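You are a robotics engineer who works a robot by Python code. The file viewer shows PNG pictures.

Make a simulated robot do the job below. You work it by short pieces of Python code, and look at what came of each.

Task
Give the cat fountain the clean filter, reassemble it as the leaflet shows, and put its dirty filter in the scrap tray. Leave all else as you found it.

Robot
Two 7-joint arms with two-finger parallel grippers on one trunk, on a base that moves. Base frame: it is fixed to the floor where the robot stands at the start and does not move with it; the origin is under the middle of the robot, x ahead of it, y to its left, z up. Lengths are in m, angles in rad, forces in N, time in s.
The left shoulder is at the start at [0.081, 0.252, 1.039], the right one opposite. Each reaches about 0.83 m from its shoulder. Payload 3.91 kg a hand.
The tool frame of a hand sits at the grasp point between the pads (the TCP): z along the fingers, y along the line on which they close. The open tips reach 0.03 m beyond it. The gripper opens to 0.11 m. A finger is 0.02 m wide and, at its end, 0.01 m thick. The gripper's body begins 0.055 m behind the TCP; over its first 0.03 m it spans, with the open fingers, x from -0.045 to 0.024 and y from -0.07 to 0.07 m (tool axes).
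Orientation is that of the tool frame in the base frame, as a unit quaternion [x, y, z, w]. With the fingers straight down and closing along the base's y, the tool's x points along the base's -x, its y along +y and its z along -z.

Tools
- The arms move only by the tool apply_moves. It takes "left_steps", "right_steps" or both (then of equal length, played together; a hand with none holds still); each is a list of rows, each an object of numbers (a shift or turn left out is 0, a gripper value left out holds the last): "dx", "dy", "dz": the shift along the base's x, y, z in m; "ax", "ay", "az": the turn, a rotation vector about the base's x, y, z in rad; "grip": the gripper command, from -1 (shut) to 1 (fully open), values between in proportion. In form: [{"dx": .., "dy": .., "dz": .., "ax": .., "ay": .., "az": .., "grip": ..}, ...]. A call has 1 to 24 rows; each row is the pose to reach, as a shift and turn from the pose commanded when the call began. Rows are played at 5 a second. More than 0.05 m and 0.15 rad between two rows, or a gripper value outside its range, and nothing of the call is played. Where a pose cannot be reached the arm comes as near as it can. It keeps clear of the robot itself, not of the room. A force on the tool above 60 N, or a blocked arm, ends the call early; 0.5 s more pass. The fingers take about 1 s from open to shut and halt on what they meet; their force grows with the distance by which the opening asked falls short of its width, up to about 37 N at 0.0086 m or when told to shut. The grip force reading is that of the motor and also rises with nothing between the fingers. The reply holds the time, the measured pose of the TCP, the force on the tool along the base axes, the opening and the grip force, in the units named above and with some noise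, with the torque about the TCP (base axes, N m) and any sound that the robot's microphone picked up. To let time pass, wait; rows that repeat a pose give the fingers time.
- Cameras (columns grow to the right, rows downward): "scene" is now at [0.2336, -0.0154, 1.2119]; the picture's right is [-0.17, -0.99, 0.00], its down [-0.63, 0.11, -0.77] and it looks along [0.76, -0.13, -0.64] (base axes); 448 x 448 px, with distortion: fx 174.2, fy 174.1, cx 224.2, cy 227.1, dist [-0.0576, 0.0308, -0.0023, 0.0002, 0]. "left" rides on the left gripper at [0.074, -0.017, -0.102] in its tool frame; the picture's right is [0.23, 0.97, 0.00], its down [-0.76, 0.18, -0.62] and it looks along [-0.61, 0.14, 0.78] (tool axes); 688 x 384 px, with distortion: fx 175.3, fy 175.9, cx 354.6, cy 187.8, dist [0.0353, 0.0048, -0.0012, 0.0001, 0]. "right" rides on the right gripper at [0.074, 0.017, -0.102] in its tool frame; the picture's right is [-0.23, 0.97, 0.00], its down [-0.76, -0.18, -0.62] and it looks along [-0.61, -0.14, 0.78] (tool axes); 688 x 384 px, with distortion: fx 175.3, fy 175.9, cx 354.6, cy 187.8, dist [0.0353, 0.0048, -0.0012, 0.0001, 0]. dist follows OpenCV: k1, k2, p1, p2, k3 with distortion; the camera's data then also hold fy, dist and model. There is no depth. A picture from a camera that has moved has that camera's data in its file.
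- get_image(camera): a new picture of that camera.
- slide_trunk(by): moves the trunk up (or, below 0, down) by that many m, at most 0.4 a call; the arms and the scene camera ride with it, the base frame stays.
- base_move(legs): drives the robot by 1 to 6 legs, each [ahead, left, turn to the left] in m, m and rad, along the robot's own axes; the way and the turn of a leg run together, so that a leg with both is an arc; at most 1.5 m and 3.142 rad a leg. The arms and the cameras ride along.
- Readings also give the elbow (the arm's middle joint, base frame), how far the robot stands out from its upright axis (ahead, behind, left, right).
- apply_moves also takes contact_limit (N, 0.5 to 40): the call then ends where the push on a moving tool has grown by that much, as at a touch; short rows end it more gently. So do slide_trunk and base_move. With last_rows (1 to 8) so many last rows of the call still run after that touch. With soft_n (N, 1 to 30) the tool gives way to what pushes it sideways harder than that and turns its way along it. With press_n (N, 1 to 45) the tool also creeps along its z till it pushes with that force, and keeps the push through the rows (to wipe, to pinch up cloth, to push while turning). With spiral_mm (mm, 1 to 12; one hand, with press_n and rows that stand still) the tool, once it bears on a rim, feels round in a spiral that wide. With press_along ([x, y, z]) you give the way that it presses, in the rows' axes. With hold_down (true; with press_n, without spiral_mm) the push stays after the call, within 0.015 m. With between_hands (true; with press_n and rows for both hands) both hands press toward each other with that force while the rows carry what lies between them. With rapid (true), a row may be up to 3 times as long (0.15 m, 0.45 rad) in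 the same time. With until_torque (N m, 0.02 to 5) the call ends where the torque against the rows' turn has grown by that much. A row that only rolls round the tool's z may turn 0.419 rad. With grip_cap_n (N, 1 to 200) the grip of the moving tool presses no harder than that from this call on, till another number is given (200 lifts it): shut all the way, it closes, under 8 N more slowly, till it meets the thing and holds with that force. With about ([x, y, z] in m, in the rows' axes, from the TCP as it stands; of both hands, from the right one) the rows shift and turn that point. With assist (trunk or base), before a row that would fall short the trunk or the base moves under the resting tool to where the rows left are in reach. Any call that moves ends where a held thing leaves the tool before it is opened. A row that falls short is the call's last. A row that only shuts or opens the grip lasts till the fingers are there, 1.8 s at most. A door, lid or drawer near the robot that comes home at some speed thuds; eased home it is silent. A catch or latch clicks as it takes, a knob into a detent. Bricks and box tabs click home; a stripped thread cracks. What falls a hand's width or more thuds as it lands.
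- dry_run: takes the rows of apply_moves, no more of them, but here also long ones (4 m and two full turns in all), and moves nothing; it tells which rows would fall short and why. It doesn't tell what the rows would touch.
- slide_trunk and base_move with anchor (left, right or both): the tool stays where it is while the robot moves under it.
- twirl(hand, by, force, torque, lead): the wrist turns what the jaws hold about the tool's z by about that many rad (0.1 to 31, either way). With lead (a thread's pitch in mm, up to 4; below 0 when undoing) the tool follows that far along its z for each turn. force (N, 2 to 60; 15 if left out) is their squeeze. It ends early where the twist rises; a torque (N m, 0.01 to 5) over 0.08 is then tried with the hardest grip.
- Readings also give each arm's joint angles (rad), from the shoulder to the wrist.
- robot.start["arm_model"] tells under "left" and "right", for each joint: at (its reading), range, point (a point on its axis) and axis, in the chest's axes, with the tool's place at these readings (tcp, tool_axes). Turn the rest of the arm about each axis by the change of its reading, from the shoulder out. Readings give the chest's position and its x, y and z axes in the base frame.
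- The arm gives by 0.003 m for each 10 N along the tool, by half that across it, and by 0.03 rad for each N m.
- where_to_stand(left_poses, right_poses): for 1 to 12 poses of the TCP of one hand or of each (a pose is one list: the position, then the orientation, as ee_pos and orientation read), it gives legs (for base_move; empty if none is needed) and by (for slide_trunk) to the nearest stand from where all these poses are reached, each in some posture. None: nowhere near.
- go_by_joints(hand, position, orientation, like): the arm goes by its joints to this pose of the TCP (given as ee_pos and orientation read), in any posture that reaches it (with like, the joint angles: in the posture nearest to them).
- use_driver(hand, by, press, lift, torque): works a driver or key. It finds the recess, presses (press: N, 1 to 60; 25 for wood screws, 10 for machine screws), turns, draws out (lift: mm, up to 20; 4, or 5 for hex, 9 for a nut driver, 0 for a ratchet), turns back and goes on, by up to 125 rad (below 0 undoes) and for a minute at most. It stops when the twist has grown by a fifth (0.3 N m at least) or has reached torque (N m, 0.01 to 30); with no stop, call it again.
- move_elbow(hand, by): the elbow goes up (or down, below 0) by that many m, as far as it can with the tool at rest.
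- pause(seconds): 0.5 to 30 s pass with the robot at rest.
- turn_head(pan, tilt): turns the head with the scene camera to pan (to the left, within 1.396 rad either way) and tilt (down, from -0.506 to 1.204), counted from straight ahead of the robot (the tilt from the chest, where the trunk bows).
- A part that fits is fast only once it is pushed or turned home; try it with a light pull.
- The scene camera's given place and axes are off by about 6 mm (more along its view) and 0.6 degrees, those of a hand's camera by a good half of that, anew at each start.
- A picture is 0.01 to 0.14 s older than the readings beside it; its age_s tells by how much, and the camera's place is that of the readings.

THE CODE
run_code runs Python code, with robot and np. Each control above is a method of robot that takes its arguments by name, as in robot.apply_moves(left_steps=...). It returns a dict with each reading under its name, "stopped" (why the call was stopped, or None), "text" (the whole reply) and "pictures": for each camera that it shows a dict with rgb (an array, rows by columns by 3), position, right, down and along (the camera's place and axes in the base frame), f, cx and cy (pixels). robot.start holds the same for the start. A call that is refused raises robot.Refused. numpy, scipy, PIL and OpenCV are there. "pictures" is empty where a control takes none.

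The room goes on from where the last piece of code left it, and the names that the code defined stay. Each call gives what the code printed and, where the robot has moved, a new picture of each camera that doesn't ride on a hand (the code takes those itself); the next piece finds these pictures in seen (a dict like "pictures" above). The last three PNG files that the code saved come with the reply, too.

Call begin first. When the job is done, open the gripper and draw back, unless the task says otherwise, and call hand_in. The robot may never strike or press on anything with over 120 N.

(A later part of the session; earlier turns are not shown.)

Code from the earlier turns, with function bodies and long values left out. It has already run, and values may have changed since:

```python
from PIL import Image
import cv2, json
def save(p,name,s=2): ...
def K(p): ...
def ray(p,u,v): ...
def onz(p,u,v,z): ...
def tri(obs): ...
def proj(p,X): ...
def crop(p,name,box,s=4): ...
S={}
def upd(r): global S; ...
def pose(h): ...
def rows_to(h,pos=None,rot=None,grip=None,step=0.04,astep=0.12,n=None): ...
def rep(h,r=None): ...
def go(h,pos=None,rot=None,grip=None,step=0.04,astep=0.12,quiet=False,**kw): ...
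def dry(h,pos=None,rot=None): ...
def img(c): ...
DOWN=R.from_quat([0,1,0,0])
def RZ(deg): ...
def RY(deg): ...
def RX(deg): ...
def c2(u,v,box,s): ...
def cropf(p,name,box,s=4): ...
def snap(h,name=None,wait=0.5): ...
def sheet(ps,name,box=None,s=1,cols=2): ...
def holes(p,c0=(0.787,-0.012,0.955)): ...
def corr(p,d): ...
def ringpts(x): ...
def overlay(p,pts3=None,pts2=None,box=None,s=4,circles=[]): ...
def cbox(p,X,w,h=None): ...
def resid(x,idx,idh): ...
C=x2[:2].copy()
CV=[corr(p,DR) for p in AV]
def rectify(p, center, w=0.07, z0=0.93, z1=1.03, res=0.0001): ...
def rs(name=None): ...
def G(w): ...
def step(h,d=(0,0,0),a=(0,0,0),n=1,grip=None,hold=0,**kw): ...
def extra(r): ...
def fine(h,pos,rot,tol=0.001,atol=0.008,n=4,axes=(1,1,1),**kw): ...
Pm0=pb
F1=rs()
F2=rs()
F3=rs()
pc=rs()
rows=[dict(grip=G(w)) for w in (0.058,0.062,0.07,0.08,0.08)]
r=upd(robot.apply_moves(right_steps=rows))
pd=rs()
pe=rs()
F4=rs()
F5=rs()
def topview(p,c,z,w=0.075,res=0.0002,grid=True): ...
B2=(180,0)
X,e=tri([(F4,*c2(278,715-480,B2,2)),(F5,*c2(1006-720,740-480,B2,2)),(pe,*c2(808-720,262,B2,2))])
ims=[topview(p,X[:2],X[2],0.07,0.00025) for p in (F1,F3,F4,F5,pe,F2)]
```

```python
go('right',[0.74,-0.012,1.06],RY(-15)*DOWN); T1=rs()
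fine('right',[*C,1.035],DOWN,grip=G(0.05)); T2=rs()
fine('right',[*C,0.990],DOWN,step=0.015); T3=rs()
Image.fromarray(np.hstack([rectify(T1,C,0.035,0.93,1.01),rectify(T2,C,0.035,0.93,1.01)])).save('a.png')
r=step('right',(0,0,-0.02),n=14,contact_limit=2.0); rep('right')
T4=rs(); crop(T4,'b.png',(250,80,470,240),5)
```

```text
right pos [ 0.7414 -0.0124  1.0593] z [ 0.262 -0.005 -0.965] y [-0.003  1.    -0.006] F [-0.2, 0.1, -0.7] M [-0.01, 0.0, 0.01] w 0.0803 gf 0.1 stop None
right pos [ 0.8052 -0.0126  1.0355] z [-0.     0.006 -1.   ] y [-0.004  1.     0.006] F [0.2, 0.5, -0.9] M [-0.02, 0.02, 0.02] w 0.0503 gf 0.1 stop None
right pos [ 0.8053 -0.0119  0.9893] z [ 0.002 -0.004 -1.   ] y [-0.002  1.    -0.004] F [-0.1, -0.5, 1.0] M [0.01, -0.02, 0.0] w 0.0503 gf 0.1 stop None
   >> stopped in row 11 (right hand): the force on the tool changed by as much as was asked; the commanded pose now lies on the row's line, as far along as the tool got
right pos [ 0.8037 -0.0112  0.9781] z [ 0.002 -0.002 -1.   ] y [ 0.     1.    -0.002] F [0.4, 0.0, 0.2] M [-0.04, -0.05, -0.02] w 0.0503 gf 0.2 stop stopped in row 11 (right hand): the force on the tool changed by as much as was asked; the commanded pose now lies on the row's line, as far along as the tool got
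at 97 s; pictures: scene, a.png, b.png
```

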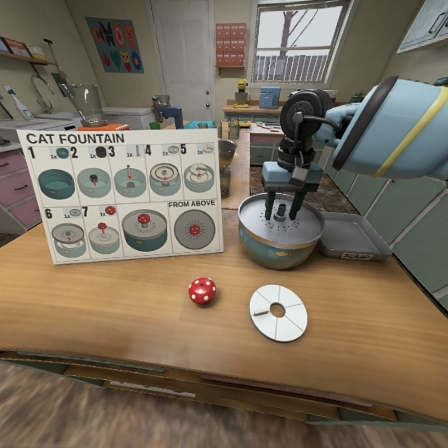

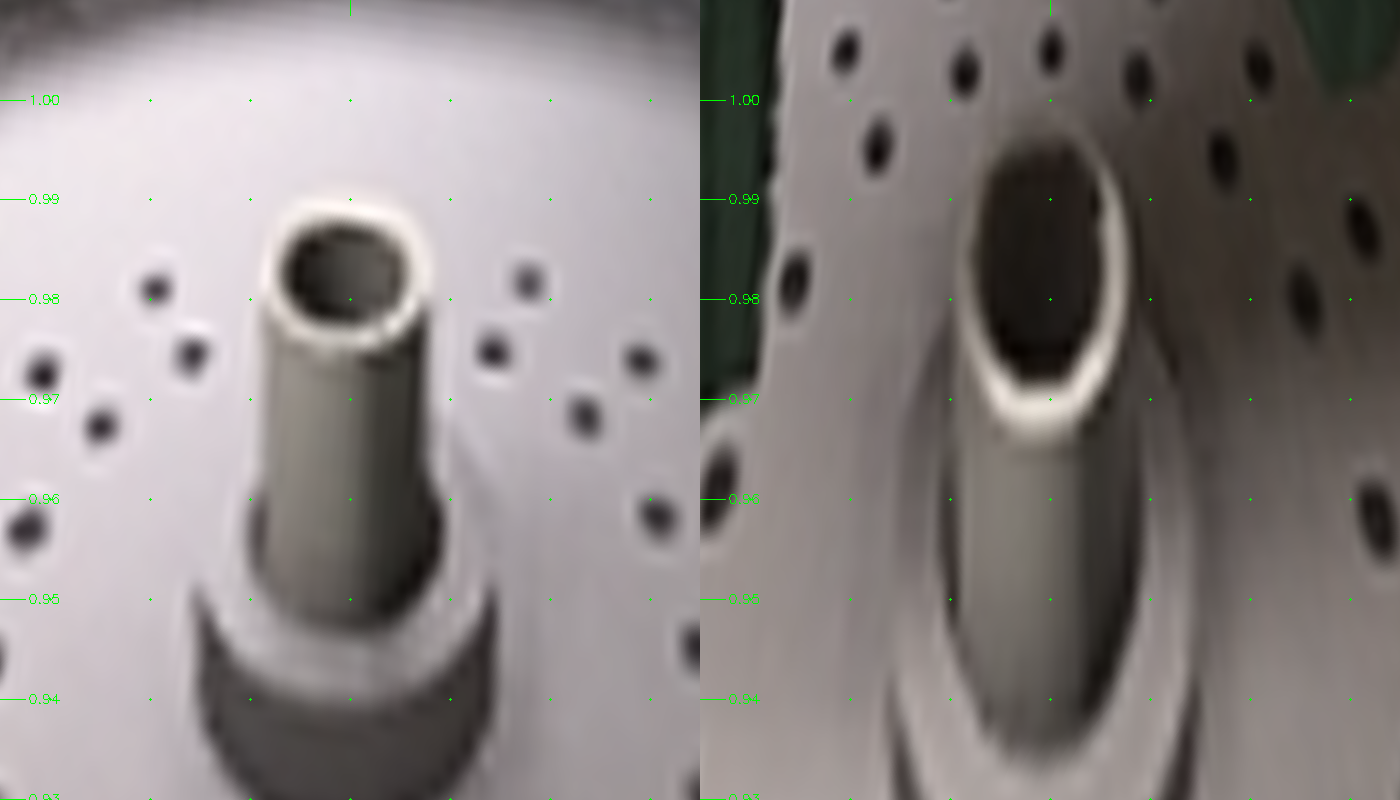

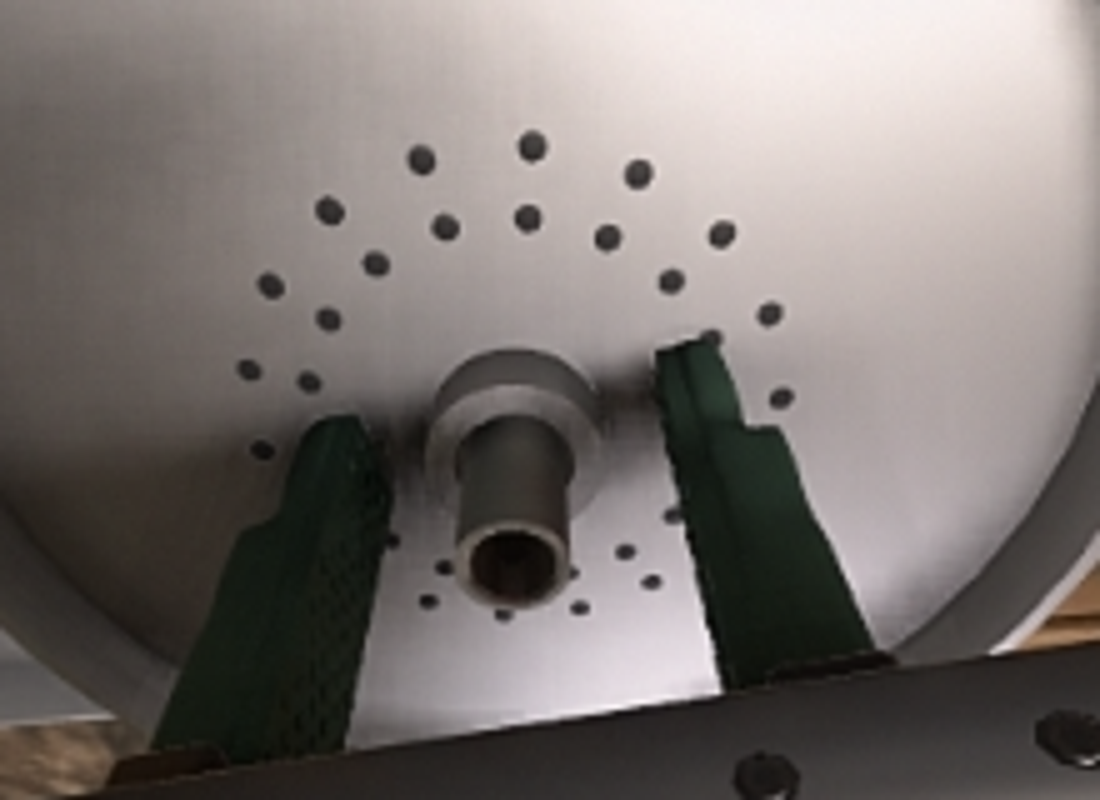

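```python
fine('right',[*C,0.9782],DOWN,tol=0.0009)
r=step('right',grip=-1,hold=2,grip_cap_n=30); rep('right')
L0=rs(); LID0=pose('right')
for i in range(5):
    r=step('right',(0,0,0.002),hold=2); print(S['right_ee_pos'],S['right_force'],S['right_moment'],S['right_grip_width'])
    if abs(S['right_force'][2])>10: break
L1=rs(); ps=snap('scene',wait=0)
sheet([L0,L1],'a.png',(200,0,520,240),2.4,2)
crop(ps,'b.png',(230,160,340,280),8)
```

```text
right pos [ 0.8047 -0.012   0.9782] z [-0.002  0.    -1.   ] y [ 0.004  1.    -0.   ] F [-0.4, -0.7, 0.4] M [0.01, 0.0, -0.01] w 0.0503 gf 0.1 stop None
right pos [ 0.8047 -0.012   0.9782] z [-0.002  0.    -1.   ] y [ 0.004  1.    -0.   ] F [-0.5, 0.1, -0.5] M [-0.03, -0.02, -0.02] w 0.0282 gf 28.4 stop None
[0.8064, -0.0126, 0.9797] [-0.8, 0.5, -1.2] [-0.02, -0.02, 0.03] 0.0282
[0.8055, -0.0118, 0.9823] [0.4, 0.0, -1.0] [0.0, 0.0, -0.01] 0.0282
[0.804, -0.0125, 0.9851] [-1.1, 0.0, -1.5] [0.03, 0.01, 0.02] 0.0282
[0.8036, -0.0127, 0.9856] [-1.2, -0.5, -1.2] [-0.01, 0.01, 0.02] 0.0282
[0.8053, -0.0115, 0.9874] [-0.1, -0.3, -2.0] [0.03, 0.01, 0.03] 0.0282
at 105 s; pictures: scene, a.png, b.png
```

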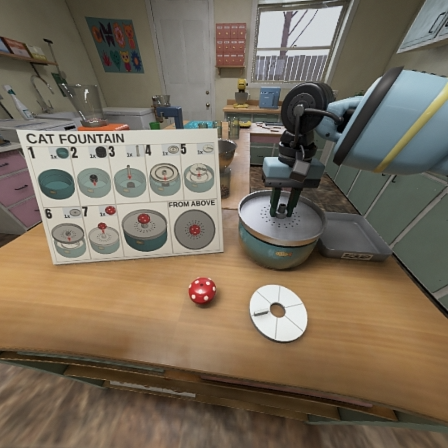

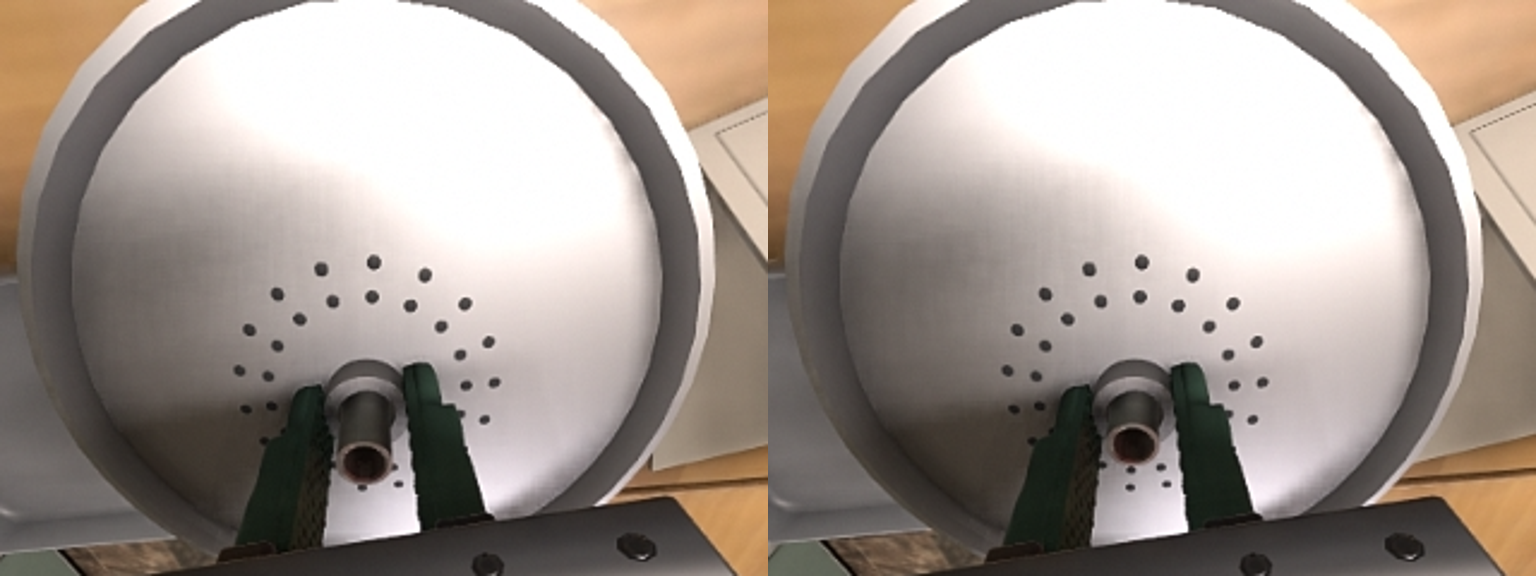

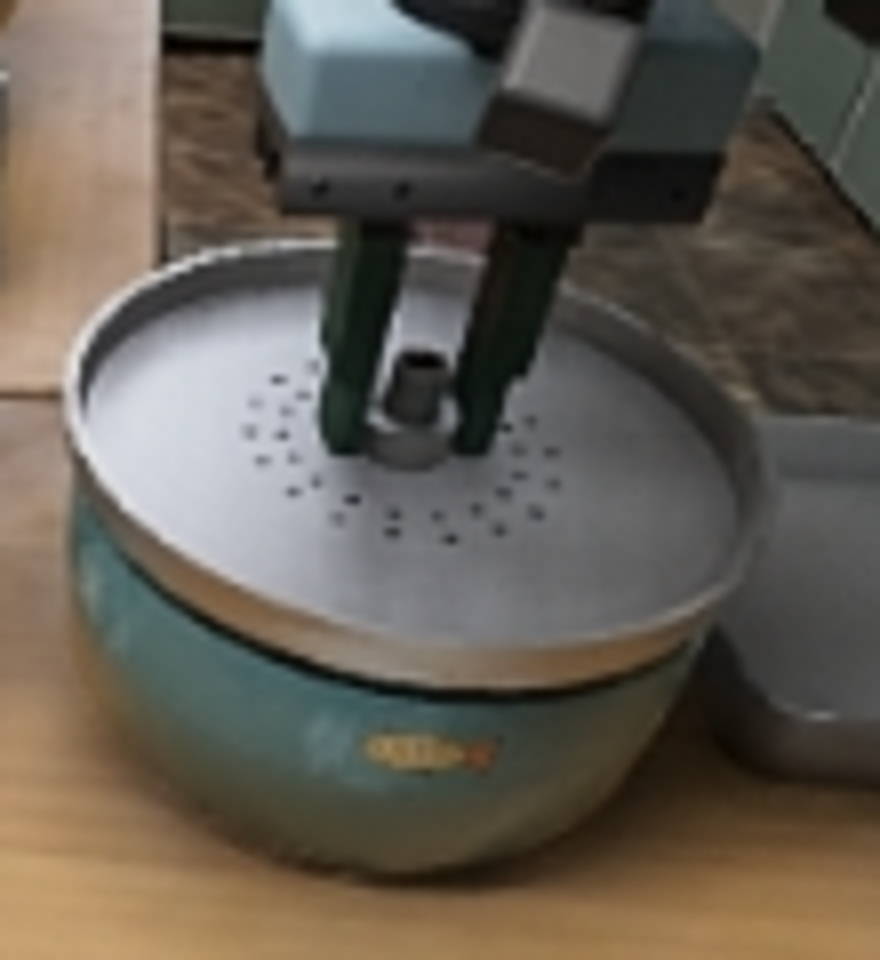

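```python
for i in range(6):
    p,q=pose('right'); e=(C-p[:2])*0.5
    r=step('right',(*e,0.011),n=3,hold=1); print(S['right_ee_pos'],S['right_force'],S['right_moment'],S['right_grip_width'])
    if np.linalg.norm(S['right_force'])>7: break
L2=rs(); ps=snap('scene',wait=0)
sheet([L0,L2],'a.png',(200,0,520,240),2.4,2)
crop(ps,'b.png',(220,140,350,280),8)
```

```text
[0.8048, -0.0131, 0.9992] [0.1, 0.5, -2.5] [-0.01, 0.02, 0.03] 0.0282
[0.8055, -0.0112, 1.0105] [-0.9, 0.8, -1.4] [0.01, -0.01, -0.02] 0.0282
[0.8041, -0.0119, 1.0212] [-0.4, 0.4, -1.0] [-0.03, 0.0, 0.0] 0.0282
[0.8055, -0.0125, 1.033] [0.6, 0.0, -1.0] [0.02, 0.0, -0.03] 0.0282
[0.8057, -0.0123, 1.0435] [0.1, 0.1, -2.1] [0.0, 0.03, 0.02] 0.0282
[0.8039, -0.0108, 1.0521] [-0.5, -0.2, -1.2] [0.02, 0.03, 0.0] 0.0282
at 111 s; pictures: scene, a.png, b.png
```

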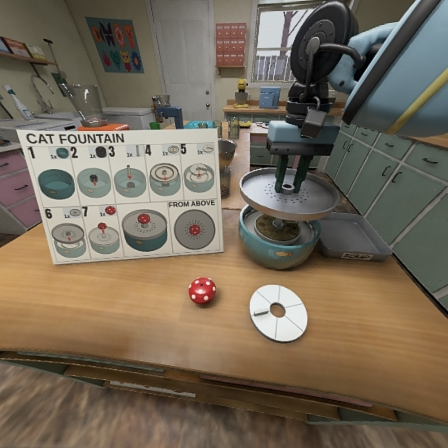

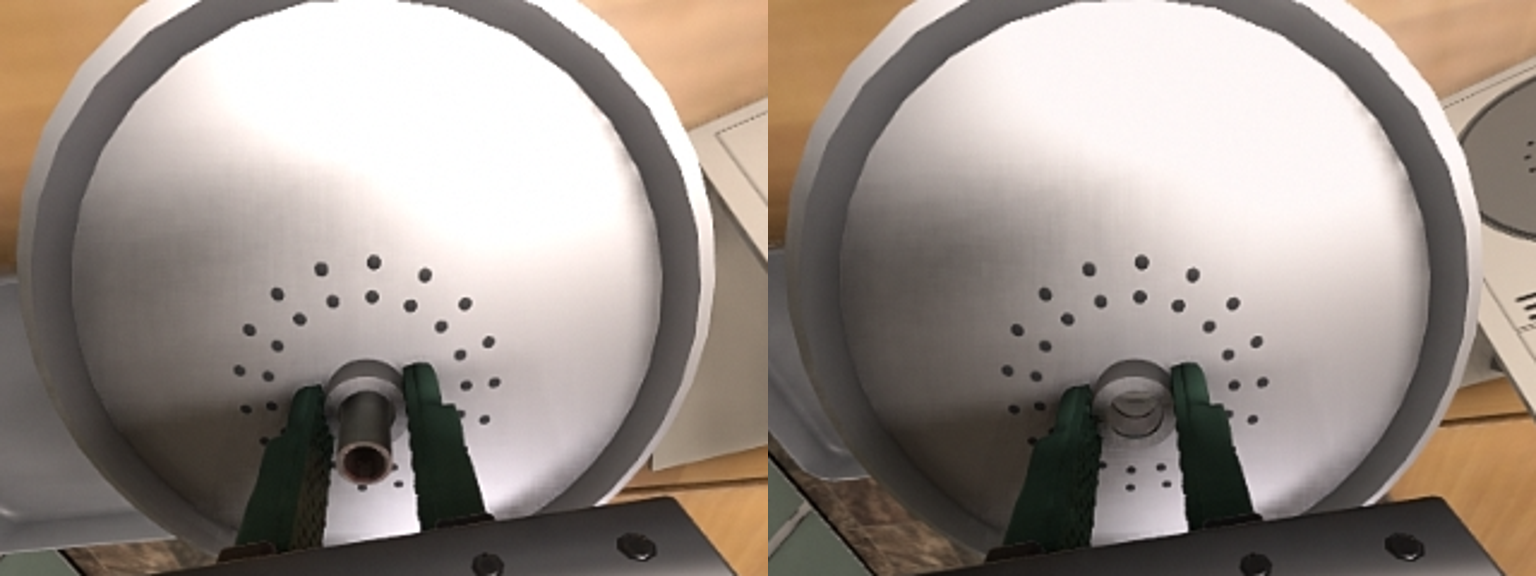

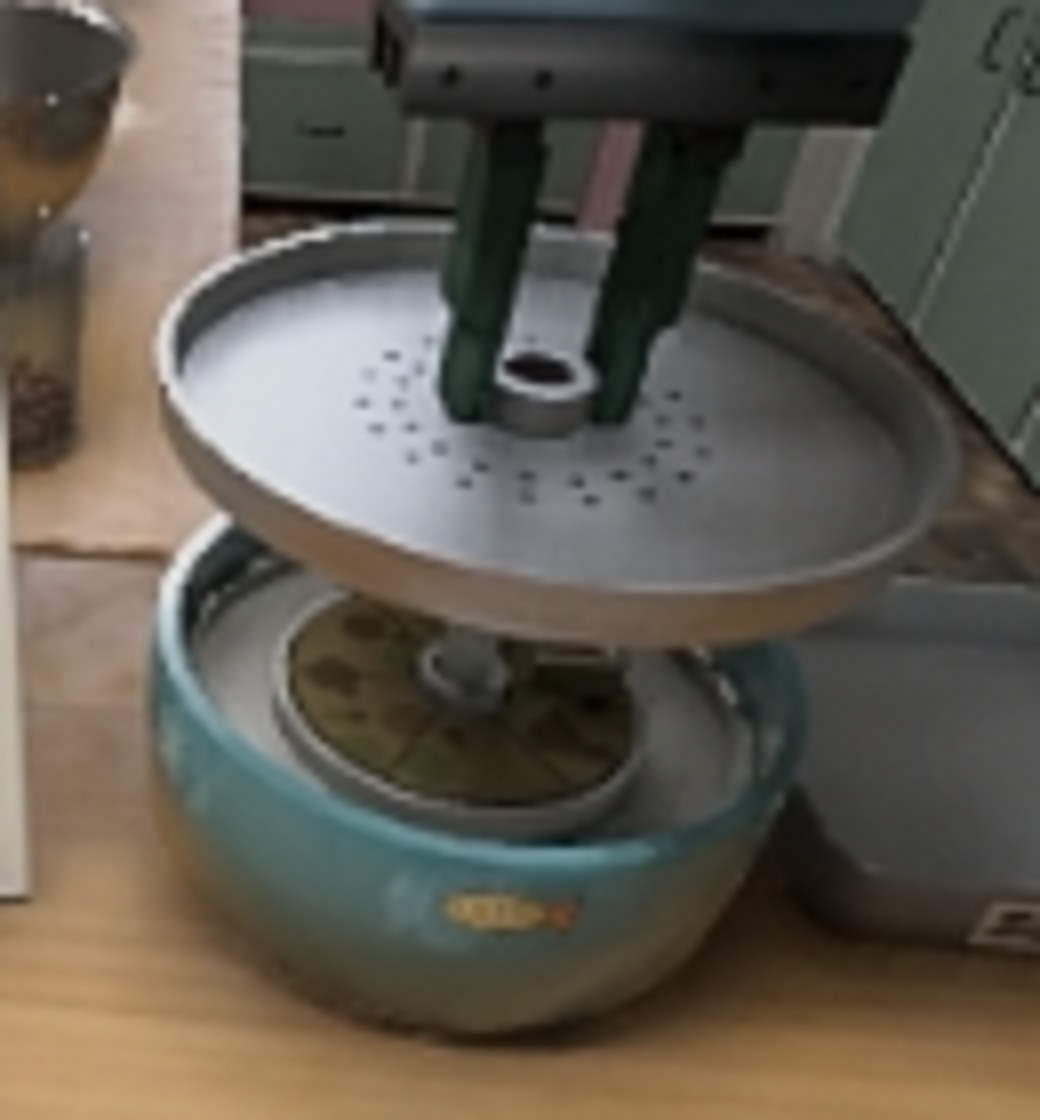

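```python
ims=[topview(p,(0.66,-0.13),0.86,0.25,0.0007,False) for p in (ps,CV[0],CV[7],CV[3])]
a=np.linspace(0,2*np.pi,200)
for im in ims:
    for X in np.c_[0.607+0.105*np.cos(a),-0.17+0.105*np.sin(a)]:
        cv2.circle(im,(int((0.25-(X[1]+0.13))/0.0007),int((0.25-(X[0]-0.66))/0.0007)),1,(0,255,0),-1)
Image.fromarray(np.vstack([np.hstack(ims[:2]),np.hstack(ims[2:])])).save('a.png')
dry('right',[0.607,-0.17,1.05],DOWN); dry('right',[0.607,-0.17,0.89],DOWN)
```

```text
every row is in reach
every row is in reach
at 111 s; pictures: scene, a.png
```

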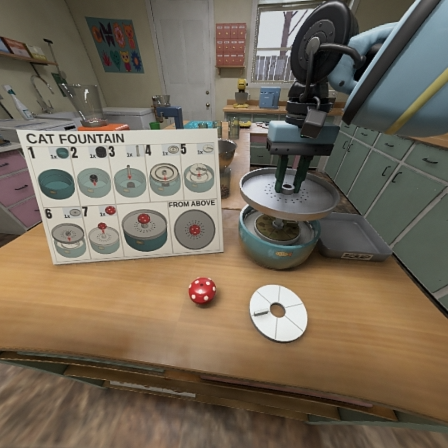

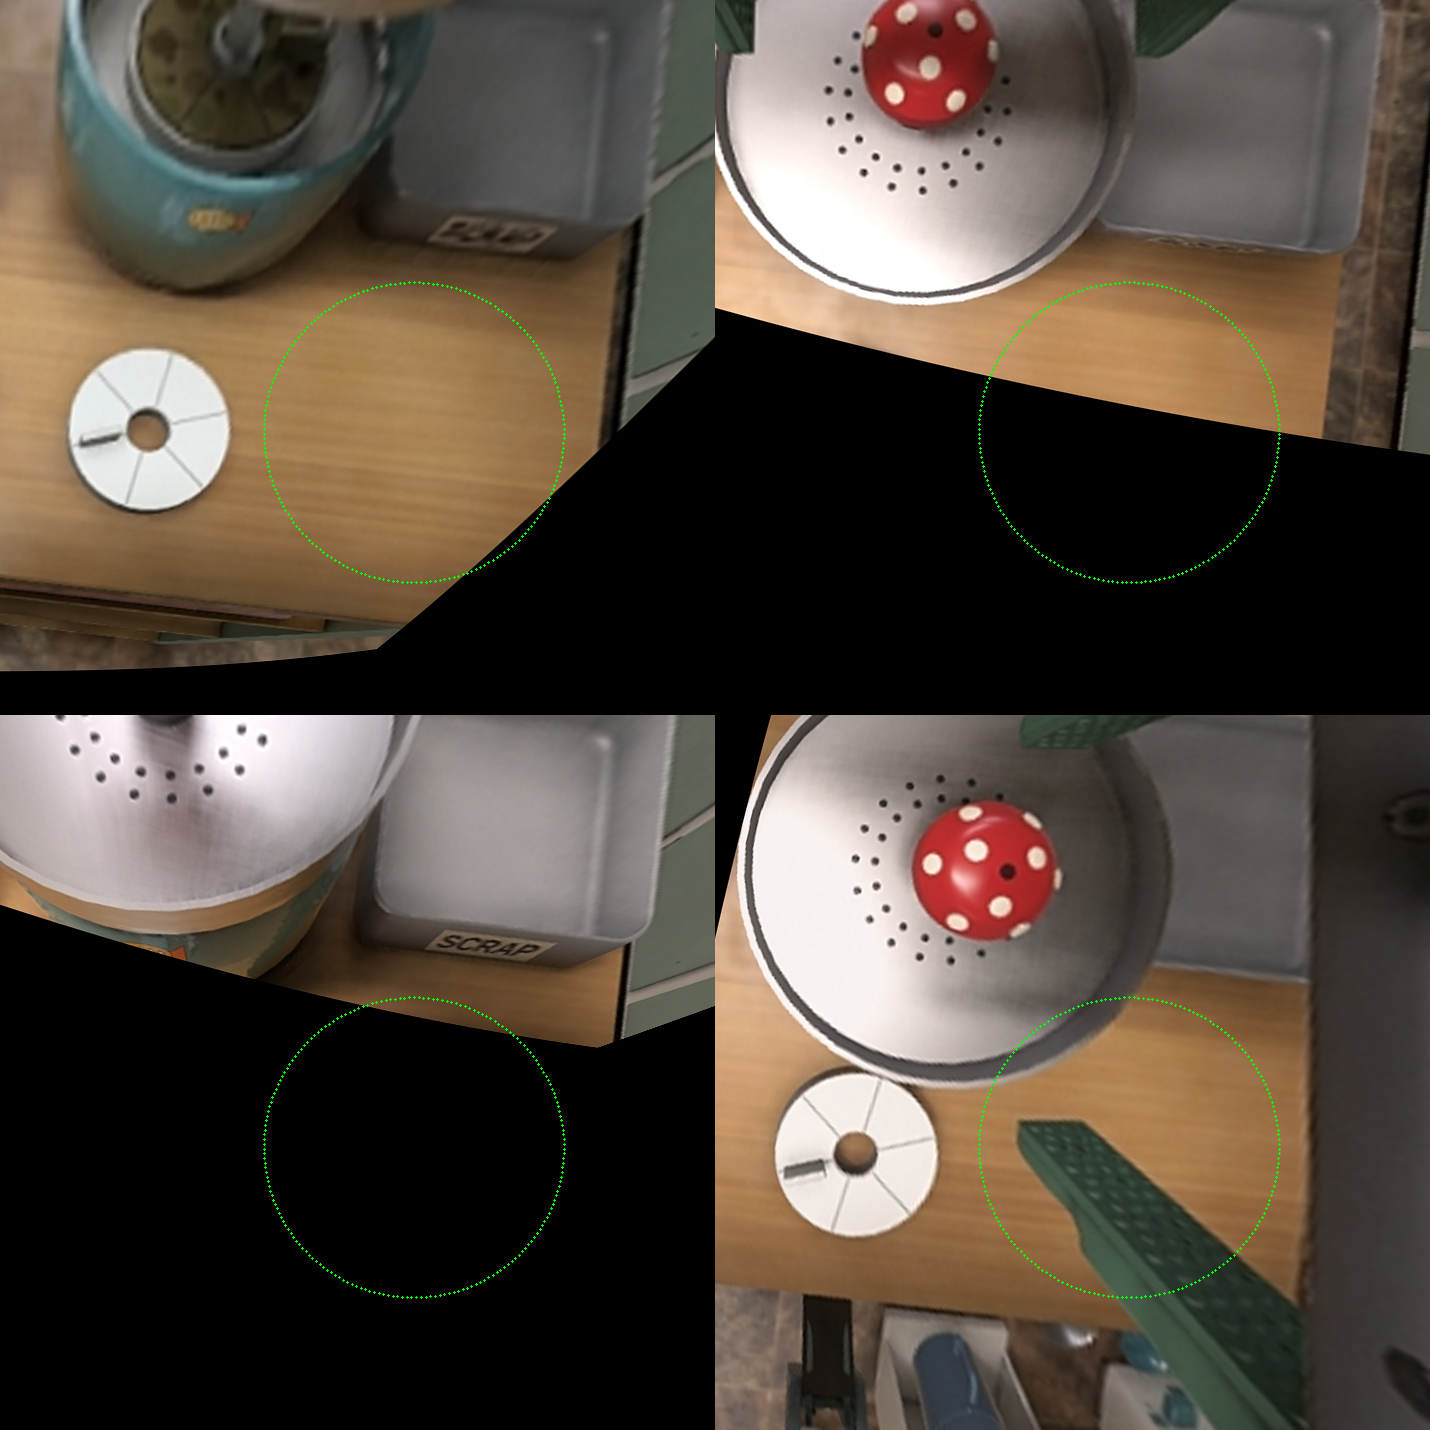

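```python
LP=np.array([0.607,-0.172])
go('right',[*LP,1.05],DOWN,step=0.025)
fine('right',[*LP,0.925],DOWN,step=0.02)
r=step('right',(0,0,-0.04),n=20,contact_limit=3.0); rep('right')
upd(robot.pause(seconds=0.6)); rep('right')
L3=rs(); sheet([L0,L3],'a.png',(160,0,560,240),2,2)
```

```text
right pos [ 0.6066 -0.1719  1.0506] z [ 0.  0. -1.] y [-0.004  1.     0.   ] F [0.5, 0.2, -1.6] M [-0.03, 0.03, 0.0] w 0.0274 gf 29.8 stop None
right pos [ 0.6063 -0.1726  0.9251] z [ 0.  0. -1.] y [-0.006  1.     0.   ] F [1.1, -0.2, -2.1] M [0.02, -0.04, 0.03] w 0.0274 gf 30.2 stop None
   >> stopped in row 16 (right hand): the force on the tool changed by as much as was asked; the commanded pose now lies on the row's line, as far along as the tool got
right pos [ 0.6069 -0.1724  0.8985] z [-0.002 -0.    -1.   ] y [-0.004  1.     0.   ] F [-0.4, 0.3, 1.1] M [-0.16, 0.02, -0.01] w 0.0274 gf 30.0 stop stopped in row 16 (right hand): the force on the tool changed by as much as was asked; the commanded pose now lies on the row's line, as far along as the tool got
right pos [ 0.6069 -0.1724  0.8985] z [-0.002 -0.    -1.   ] y [-0.004  1.     0.   ] F [-0.6, 1.0, -0.1] M [-0.08, -0.06, -0.04] w 0.0274 gf 29.7 stop None
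at 122 s; pictures: scene, a.png
```

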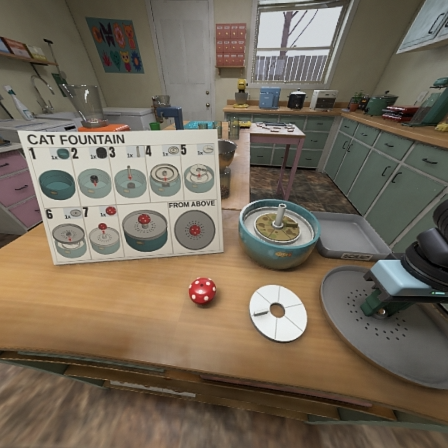

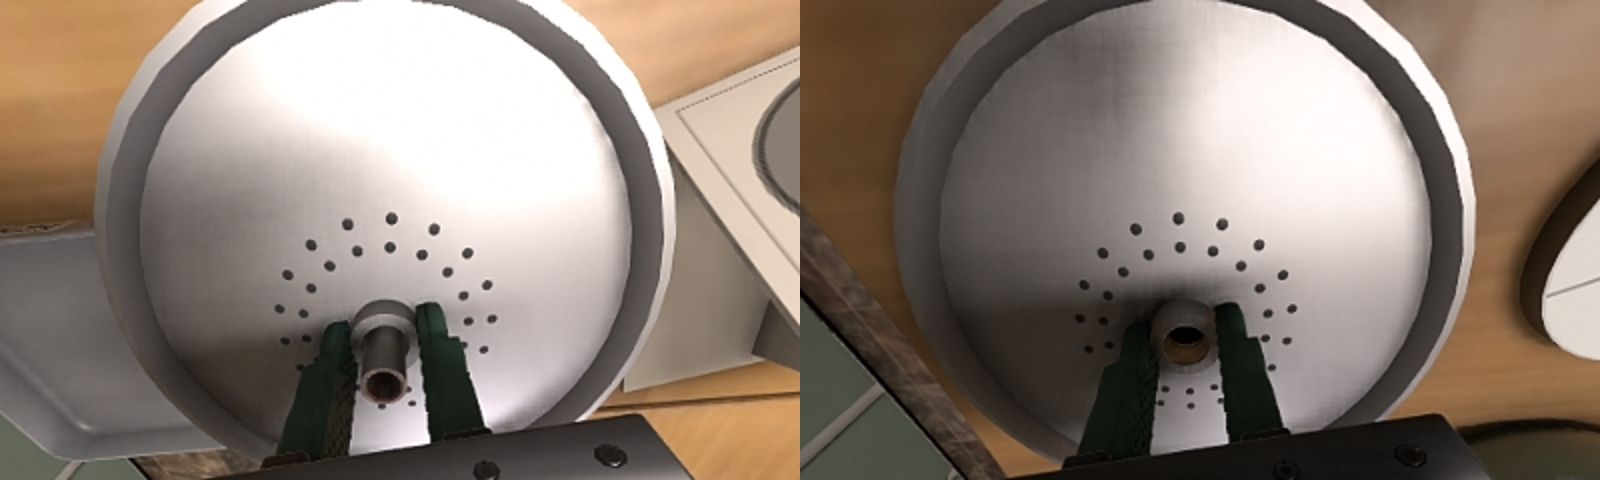

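```python
LPARK=pose('right')
r=upd(robot.apply_moves(right_steps=[dict(grip=G(w)) for w in (0.033,0.04,0.05,0.05)])); extra(r); rep('right')
L4=rs()
step('right',(0,0,0.13),n=6); L5=rs()
go('right',[0.76,-0.03,1.05],DOWN,grip=1)
fine('right',[0.81,-0.012,1.035],DOWN)
D1=rs()
go('right',[0.81,-0.03,1.035],RZ(-80)*DOWN); D2=rs()
go('right',[0.78,-0.03,1.05],RZ(0)*RY(-25)*DOWN); D3=rs()
sheet([L5,D1,D2,D3],'a.png',(180,0,540,240),2.2,2)
```

```text
right pos [ 0.6069 -0.1724  0.8986] z [ 0.  0. -1.] y [0.002 1.    0.   ] F [-0.2, -0.6, 1.4] M [0.02, 0.0, 0.01] w 0.0502 gf 0.0 stop None
right pos [ 0.7601 -0.0297  1.0498] z [-0.    -0.002 -1.   ] y [ 0.002  1.    -0.002] F [0.1, 0.1, -0.1] M [-0.03, 0.0, 0.0] w 0.1097 gf 0.0 stop None
right pos [ 0.8097 -0.0124  1.0349] z [-0.006 -0.    -1.   ] y [-0.004  1.     0.   ] F [-0.3, 0.3, 0.3] M [-0.03, 0.0, 0.01] w 0.1097 gf 0.1 stop None
right pos [ 0.8099 -0.0305  1.0351] z [-0.     0.003 -1.   ] y [0.985 0.17  0.   ] F [0.4, -0.2, -0.7] M [0.01, 0.03, 0.02] w 0.1097 gf 0.0 stop None
right pos [ 0.7792 -0.0308  1.0498] z [ 0.422 -0.004 -0.907] y [ 0.003  1.    -0.003] F [0.0, -0.3, -0.2] M [0.01, 0.0, -0.02] w 0.1097 gf 0.0 stop None
at 138 s; pictures: scene, a.png
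```

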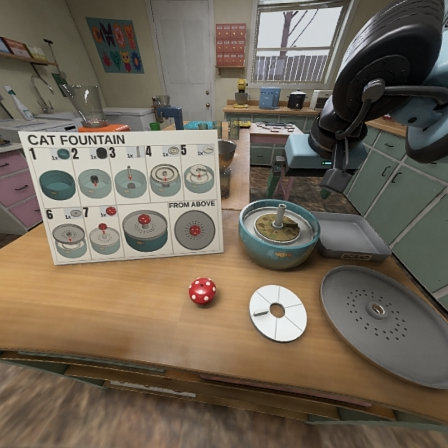

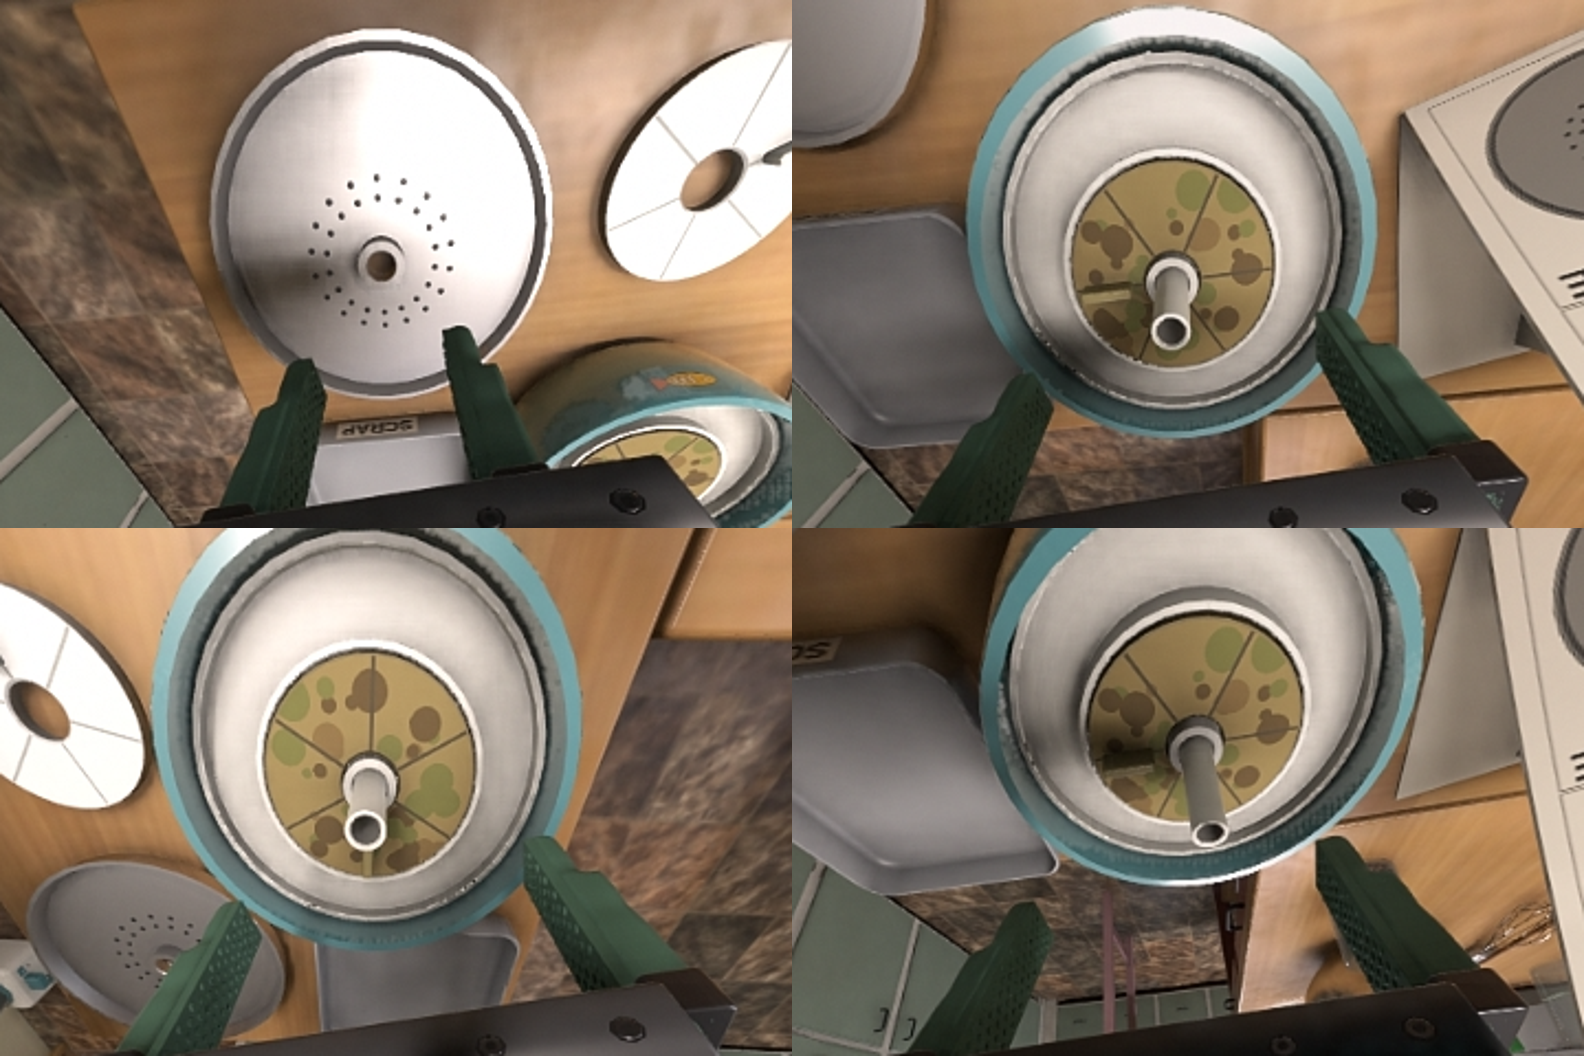

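```python
def bestz(ps,c,zs,r0,r1):
    out=[]
    for z in zs:
        ims=[cv2.cvtColor(topview(p,c,z,0.06,0.0005,False),cv2.COLOR_RGB2GRAY).astype(np.float32) for p in ps]
        ims=[i-cv2.GaussianBlur(i,(0,0),6) for i in ims]
        n=ims[0].shape[0]; yy,xx=np.mgrid[:n,:n]; rr=np.hypot(yy-n/2,xx-n/2)*0.0005; m=(rr>r0)&(rr<r1)
        out.append([np.corrcoef(ims[i][m],ims[j][m])[0,1] for i in range(len(ps)) for j in range(i)])
    return np.array(out)
zs=np.arange(0.905,0.94,0.001)
o=bestz([D1,D2,D3],C,zs,0.02,0.05); print(zs[o.argmax(0)],o.max(0))
zf=zs[o.sum(1).argmax()]
Image.fromarray(np.hstack([topview(p,C,zf,0.07,0.00025) for p in (D1,D2,D3)])).save('a.png')
Image.fromarray(np.hstack([rectify(D3,C,0.035,0.9,1.0)])).save('b.png')
```

```text
[0.922 0.929 0.925] [0.2092 0.4419 0.2633]
at 138 s; pictures: a.png, b.png
```

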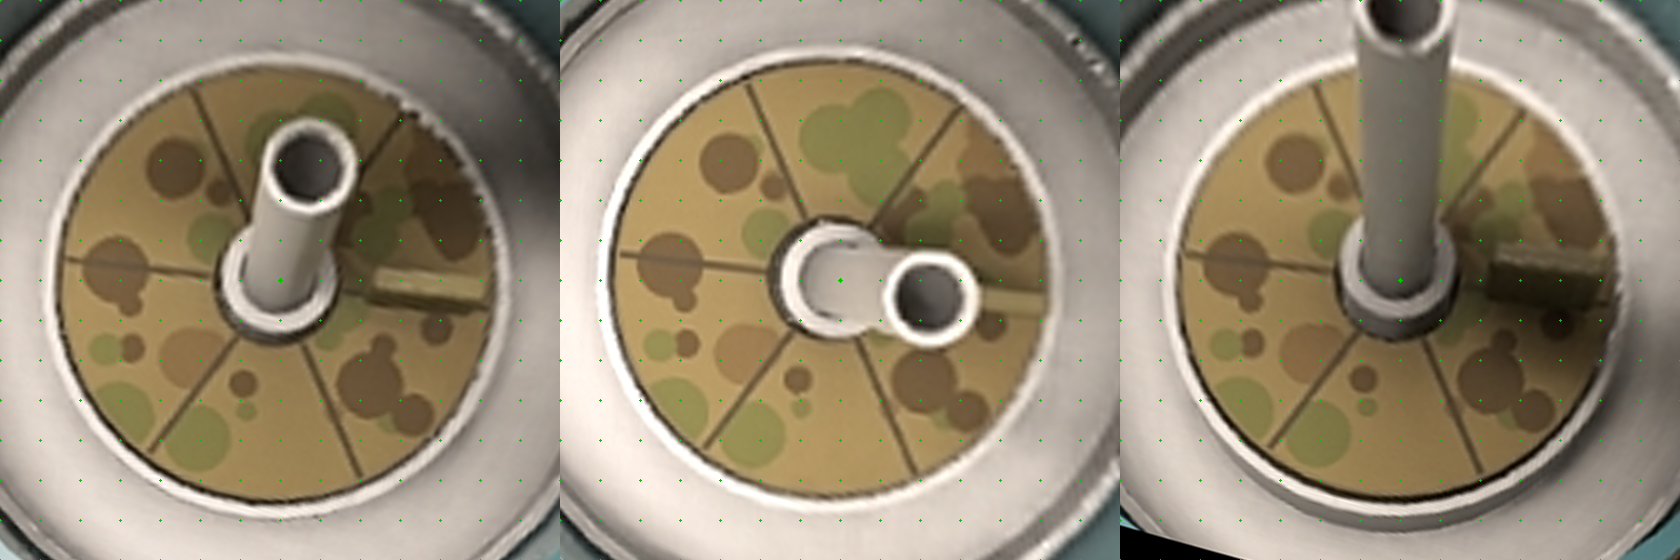

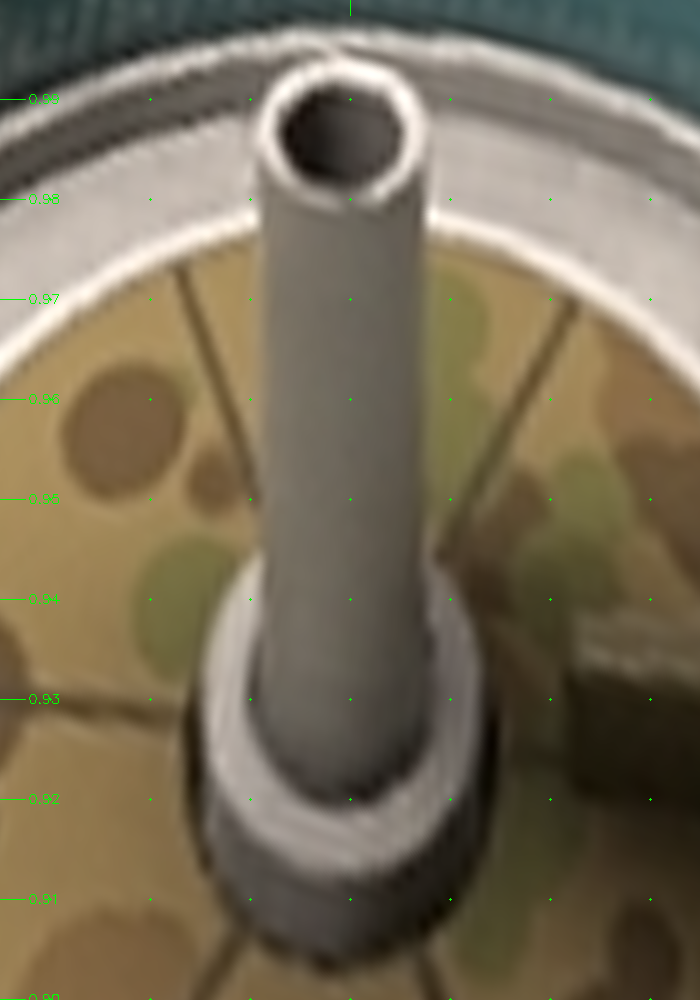

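```python
az=np.radians(-96.6); RT=0.0355
TD=np.array([0.8048,-0.0115])+RT*np.array([np.cos(az),np.sin(az)])
RD=RZ(-96.6)*DOWN
go('right',[0.80,-0.045,1.05],RZ(-40)*DOWN,grip=G(0.032))
fine('right',[*TD,1.03],RD)
fine('right',[*TD,0.975],RD,step=0.015)
D4=rs()
print(S['text'])
ps=snap('scene',wait=0)
crop(D4,'a.png',(240,40,480,230),5)
crop(ps,'b.png',(220,140,350,280),7)
Image.fromarray(topview(D4,C,0.923,0.07,0.0002)).save('c.png')
```

```text
right pos [ 0.7998 -0.0426  1.05  ] z [ 0.006  0.004 -1.   ] y [0.64  0.769 0.007] F [-0.6, 0.1, 0.2] M [0.01, -0.03, 0.0] w 0.0458 gf 0.2 stop None
right pos [ 0.8003 -0.0466  1.0303] z [-0.006  0.    -1.   ] y [ 0.993 -0.116 -0.006] F [0.3, 0.9, 0.0] M [-0.02, 0.02, -0.01] w 0.0313 gf 0.1 stop None
right pos [ 0.7986 -0.0471  0.973 ] z [-0.005 -0.01  -1.   ] y [ 0.994 -0.113 -0.004] F [0.9, 0.5, 0.2] M [-0.01, -0.01, -0.01] w 0.0313 gf 0.0 stop None
time_s: 146.4
left_ee_pos: [0.5599, 0.4348, 1.1186]
left_orientation: [-0.003, 1.0, -0.001, -0.001]
left_force: [0.0, 0.2, 0.7]
left_mean force: [0.2, 0.5, 0.32]
left_moment: [0.03, -0.04, 0.01]
left_grip_width: 0.1098
left_finger_force: 0.1
left_joint angles: [2.965, 1.127, -1.566, 2.051, 2.265, -2.023, 1.093]
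left_elbow: [0.4179, 0.6622, 1.1564]
right_ee_pos: [0.7987, -0.0473, 0.9732]
right_orientation: [0.746, 0.665, -0.005, 0.002]
right_force: [0.6, 1.1, 0.1]
right_mean force: [0.42, 0.12, 0.17]
right_moment: [0.03, 0.02, -0.03]
right_grip_width: 0.0313
right_finger_force: 0.1
right_joint angles: [2.534, 0.511, -1.756, 1.426, -1.253, 1.628, -0.559]
right_elbow: [0.5862, -0.2671, 1.1397]
trunk travel left (down, up): [-0.295, 0.22]
robot x, y, heading: [0.2171, 0.1197, 0.002]
stands out: [0.64, 0.316, 0.607, 0.463]
chest position: [0.2832, 0.1219, 1.0458]
chest axes: [[0.8303, 0.0035, -0.5573], [-0.0042, 1.0, 0.0], [0.5573, 0.0024, 0.8303]]
head pan, tilt: [-0.002, 0.7]
at 146 s; pictures: scene, a.png, b.png, c.png
```

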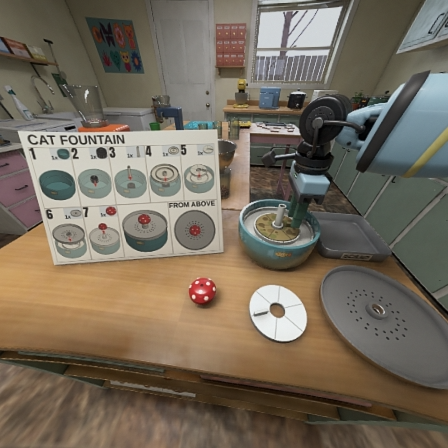

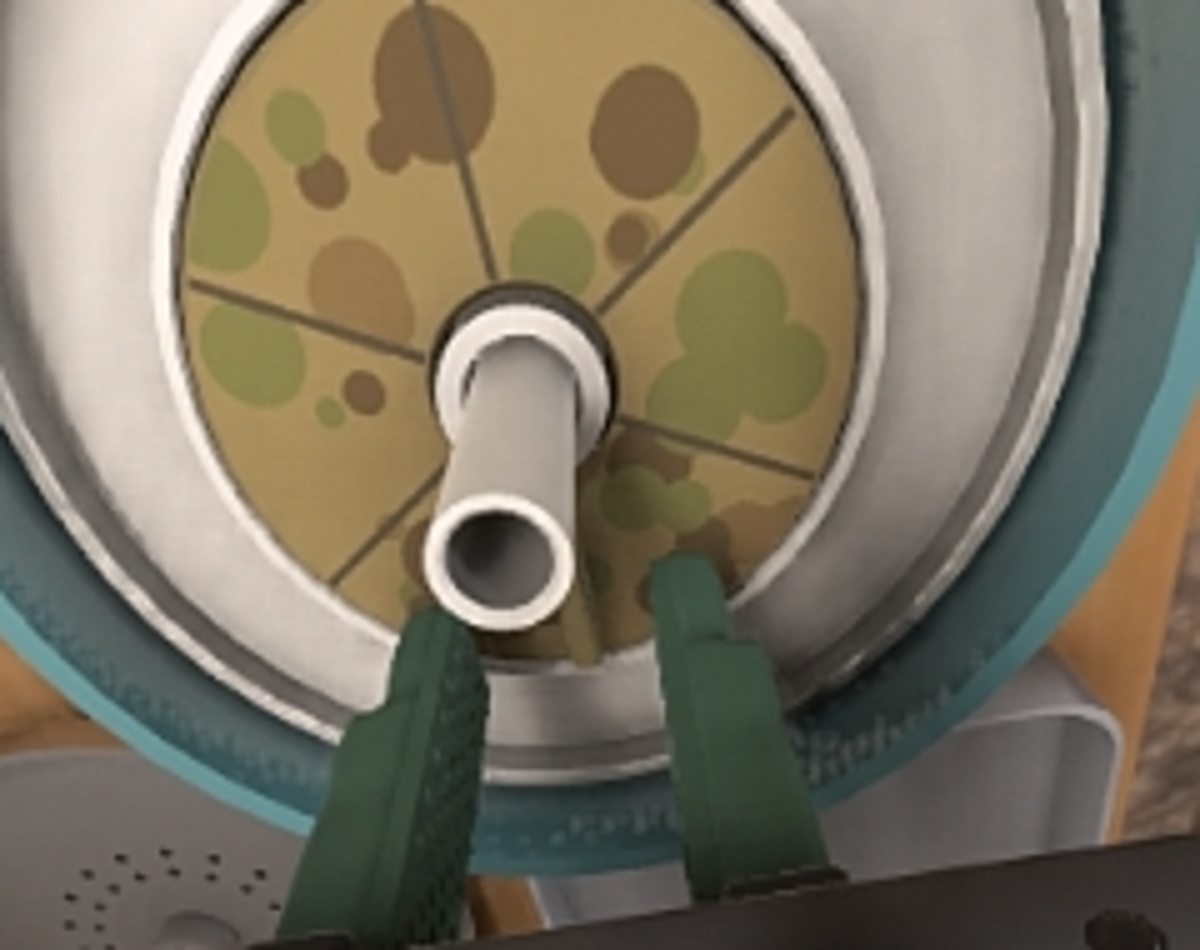

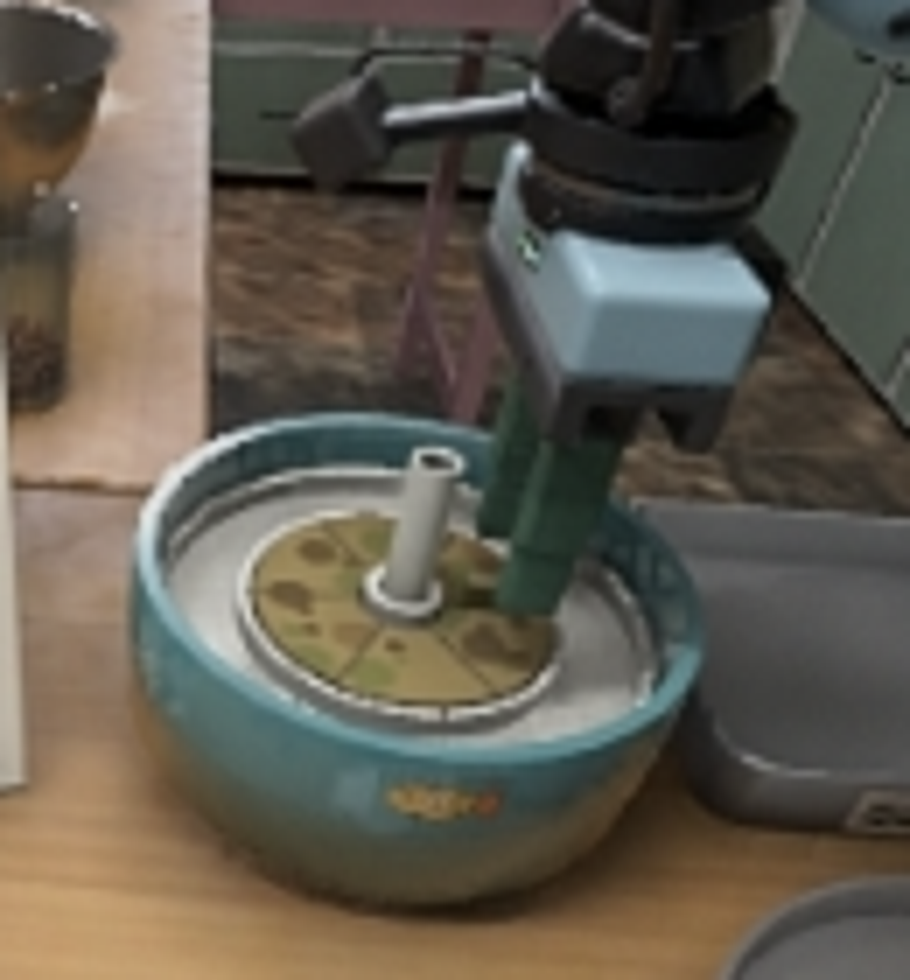

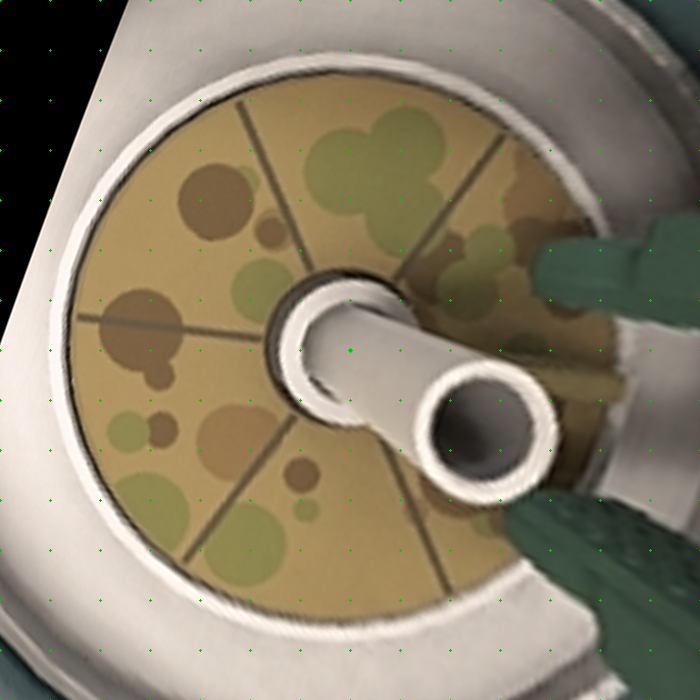

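```python
TD=np.array([0.8010,-0.0462])
fine('right',[*TD,0.963],RD,step=0.01)
r=step('right',(0,0,-0.016),n=12,contact_limit=2.0); rep('right')
zc=pose('right')[0][2]
fine('right',[*TD,zc+0.0005],RD,tol=0.0009)
D5=rs()
crop(D5,'a.png',(240,40,480,230),5)
```

```text
right pos [ 0.8016 -0.0456  0.9633] z [ 0.004  0.001 -1.   ] y [ 0.993 -0.116  0.004] F [0.1, -0.2, 0.2] M [-0.02, 0.01, 0.0] w 0.0313 gf 0.1 stop None
   >> stopped in row 8 (right hand): the force on the tool changed by as much as was asked; the commanded pose now lies on the row's line, as far along as the tool got
right pos [ 0.8009 -0.0469  0.9554] z [ 0.003  0.003 -1.   ] y [ 0.993 -0.116  0.003] F [0.7, 0.1, 0.7] M [-0.01, -0.01, 0.01] w 0.0312 gf 0.0 stop stopped in row 8 (right hand): the force on the tool changed by as much as was asked; the commanded pose now lies on the row's line, as far along as the tool got
right pos [ 0.8011 -0.0463  0.9567] z [ 0.004  0.001 -1.   ] y [ 0.993 -0.116  0.004] F [0.3, -0.2, 0.8] M [0.0, -0.02, 0.01] w 0.0313 gf 0.2 stop None
at 152 s; pictures: scene, a.png
```

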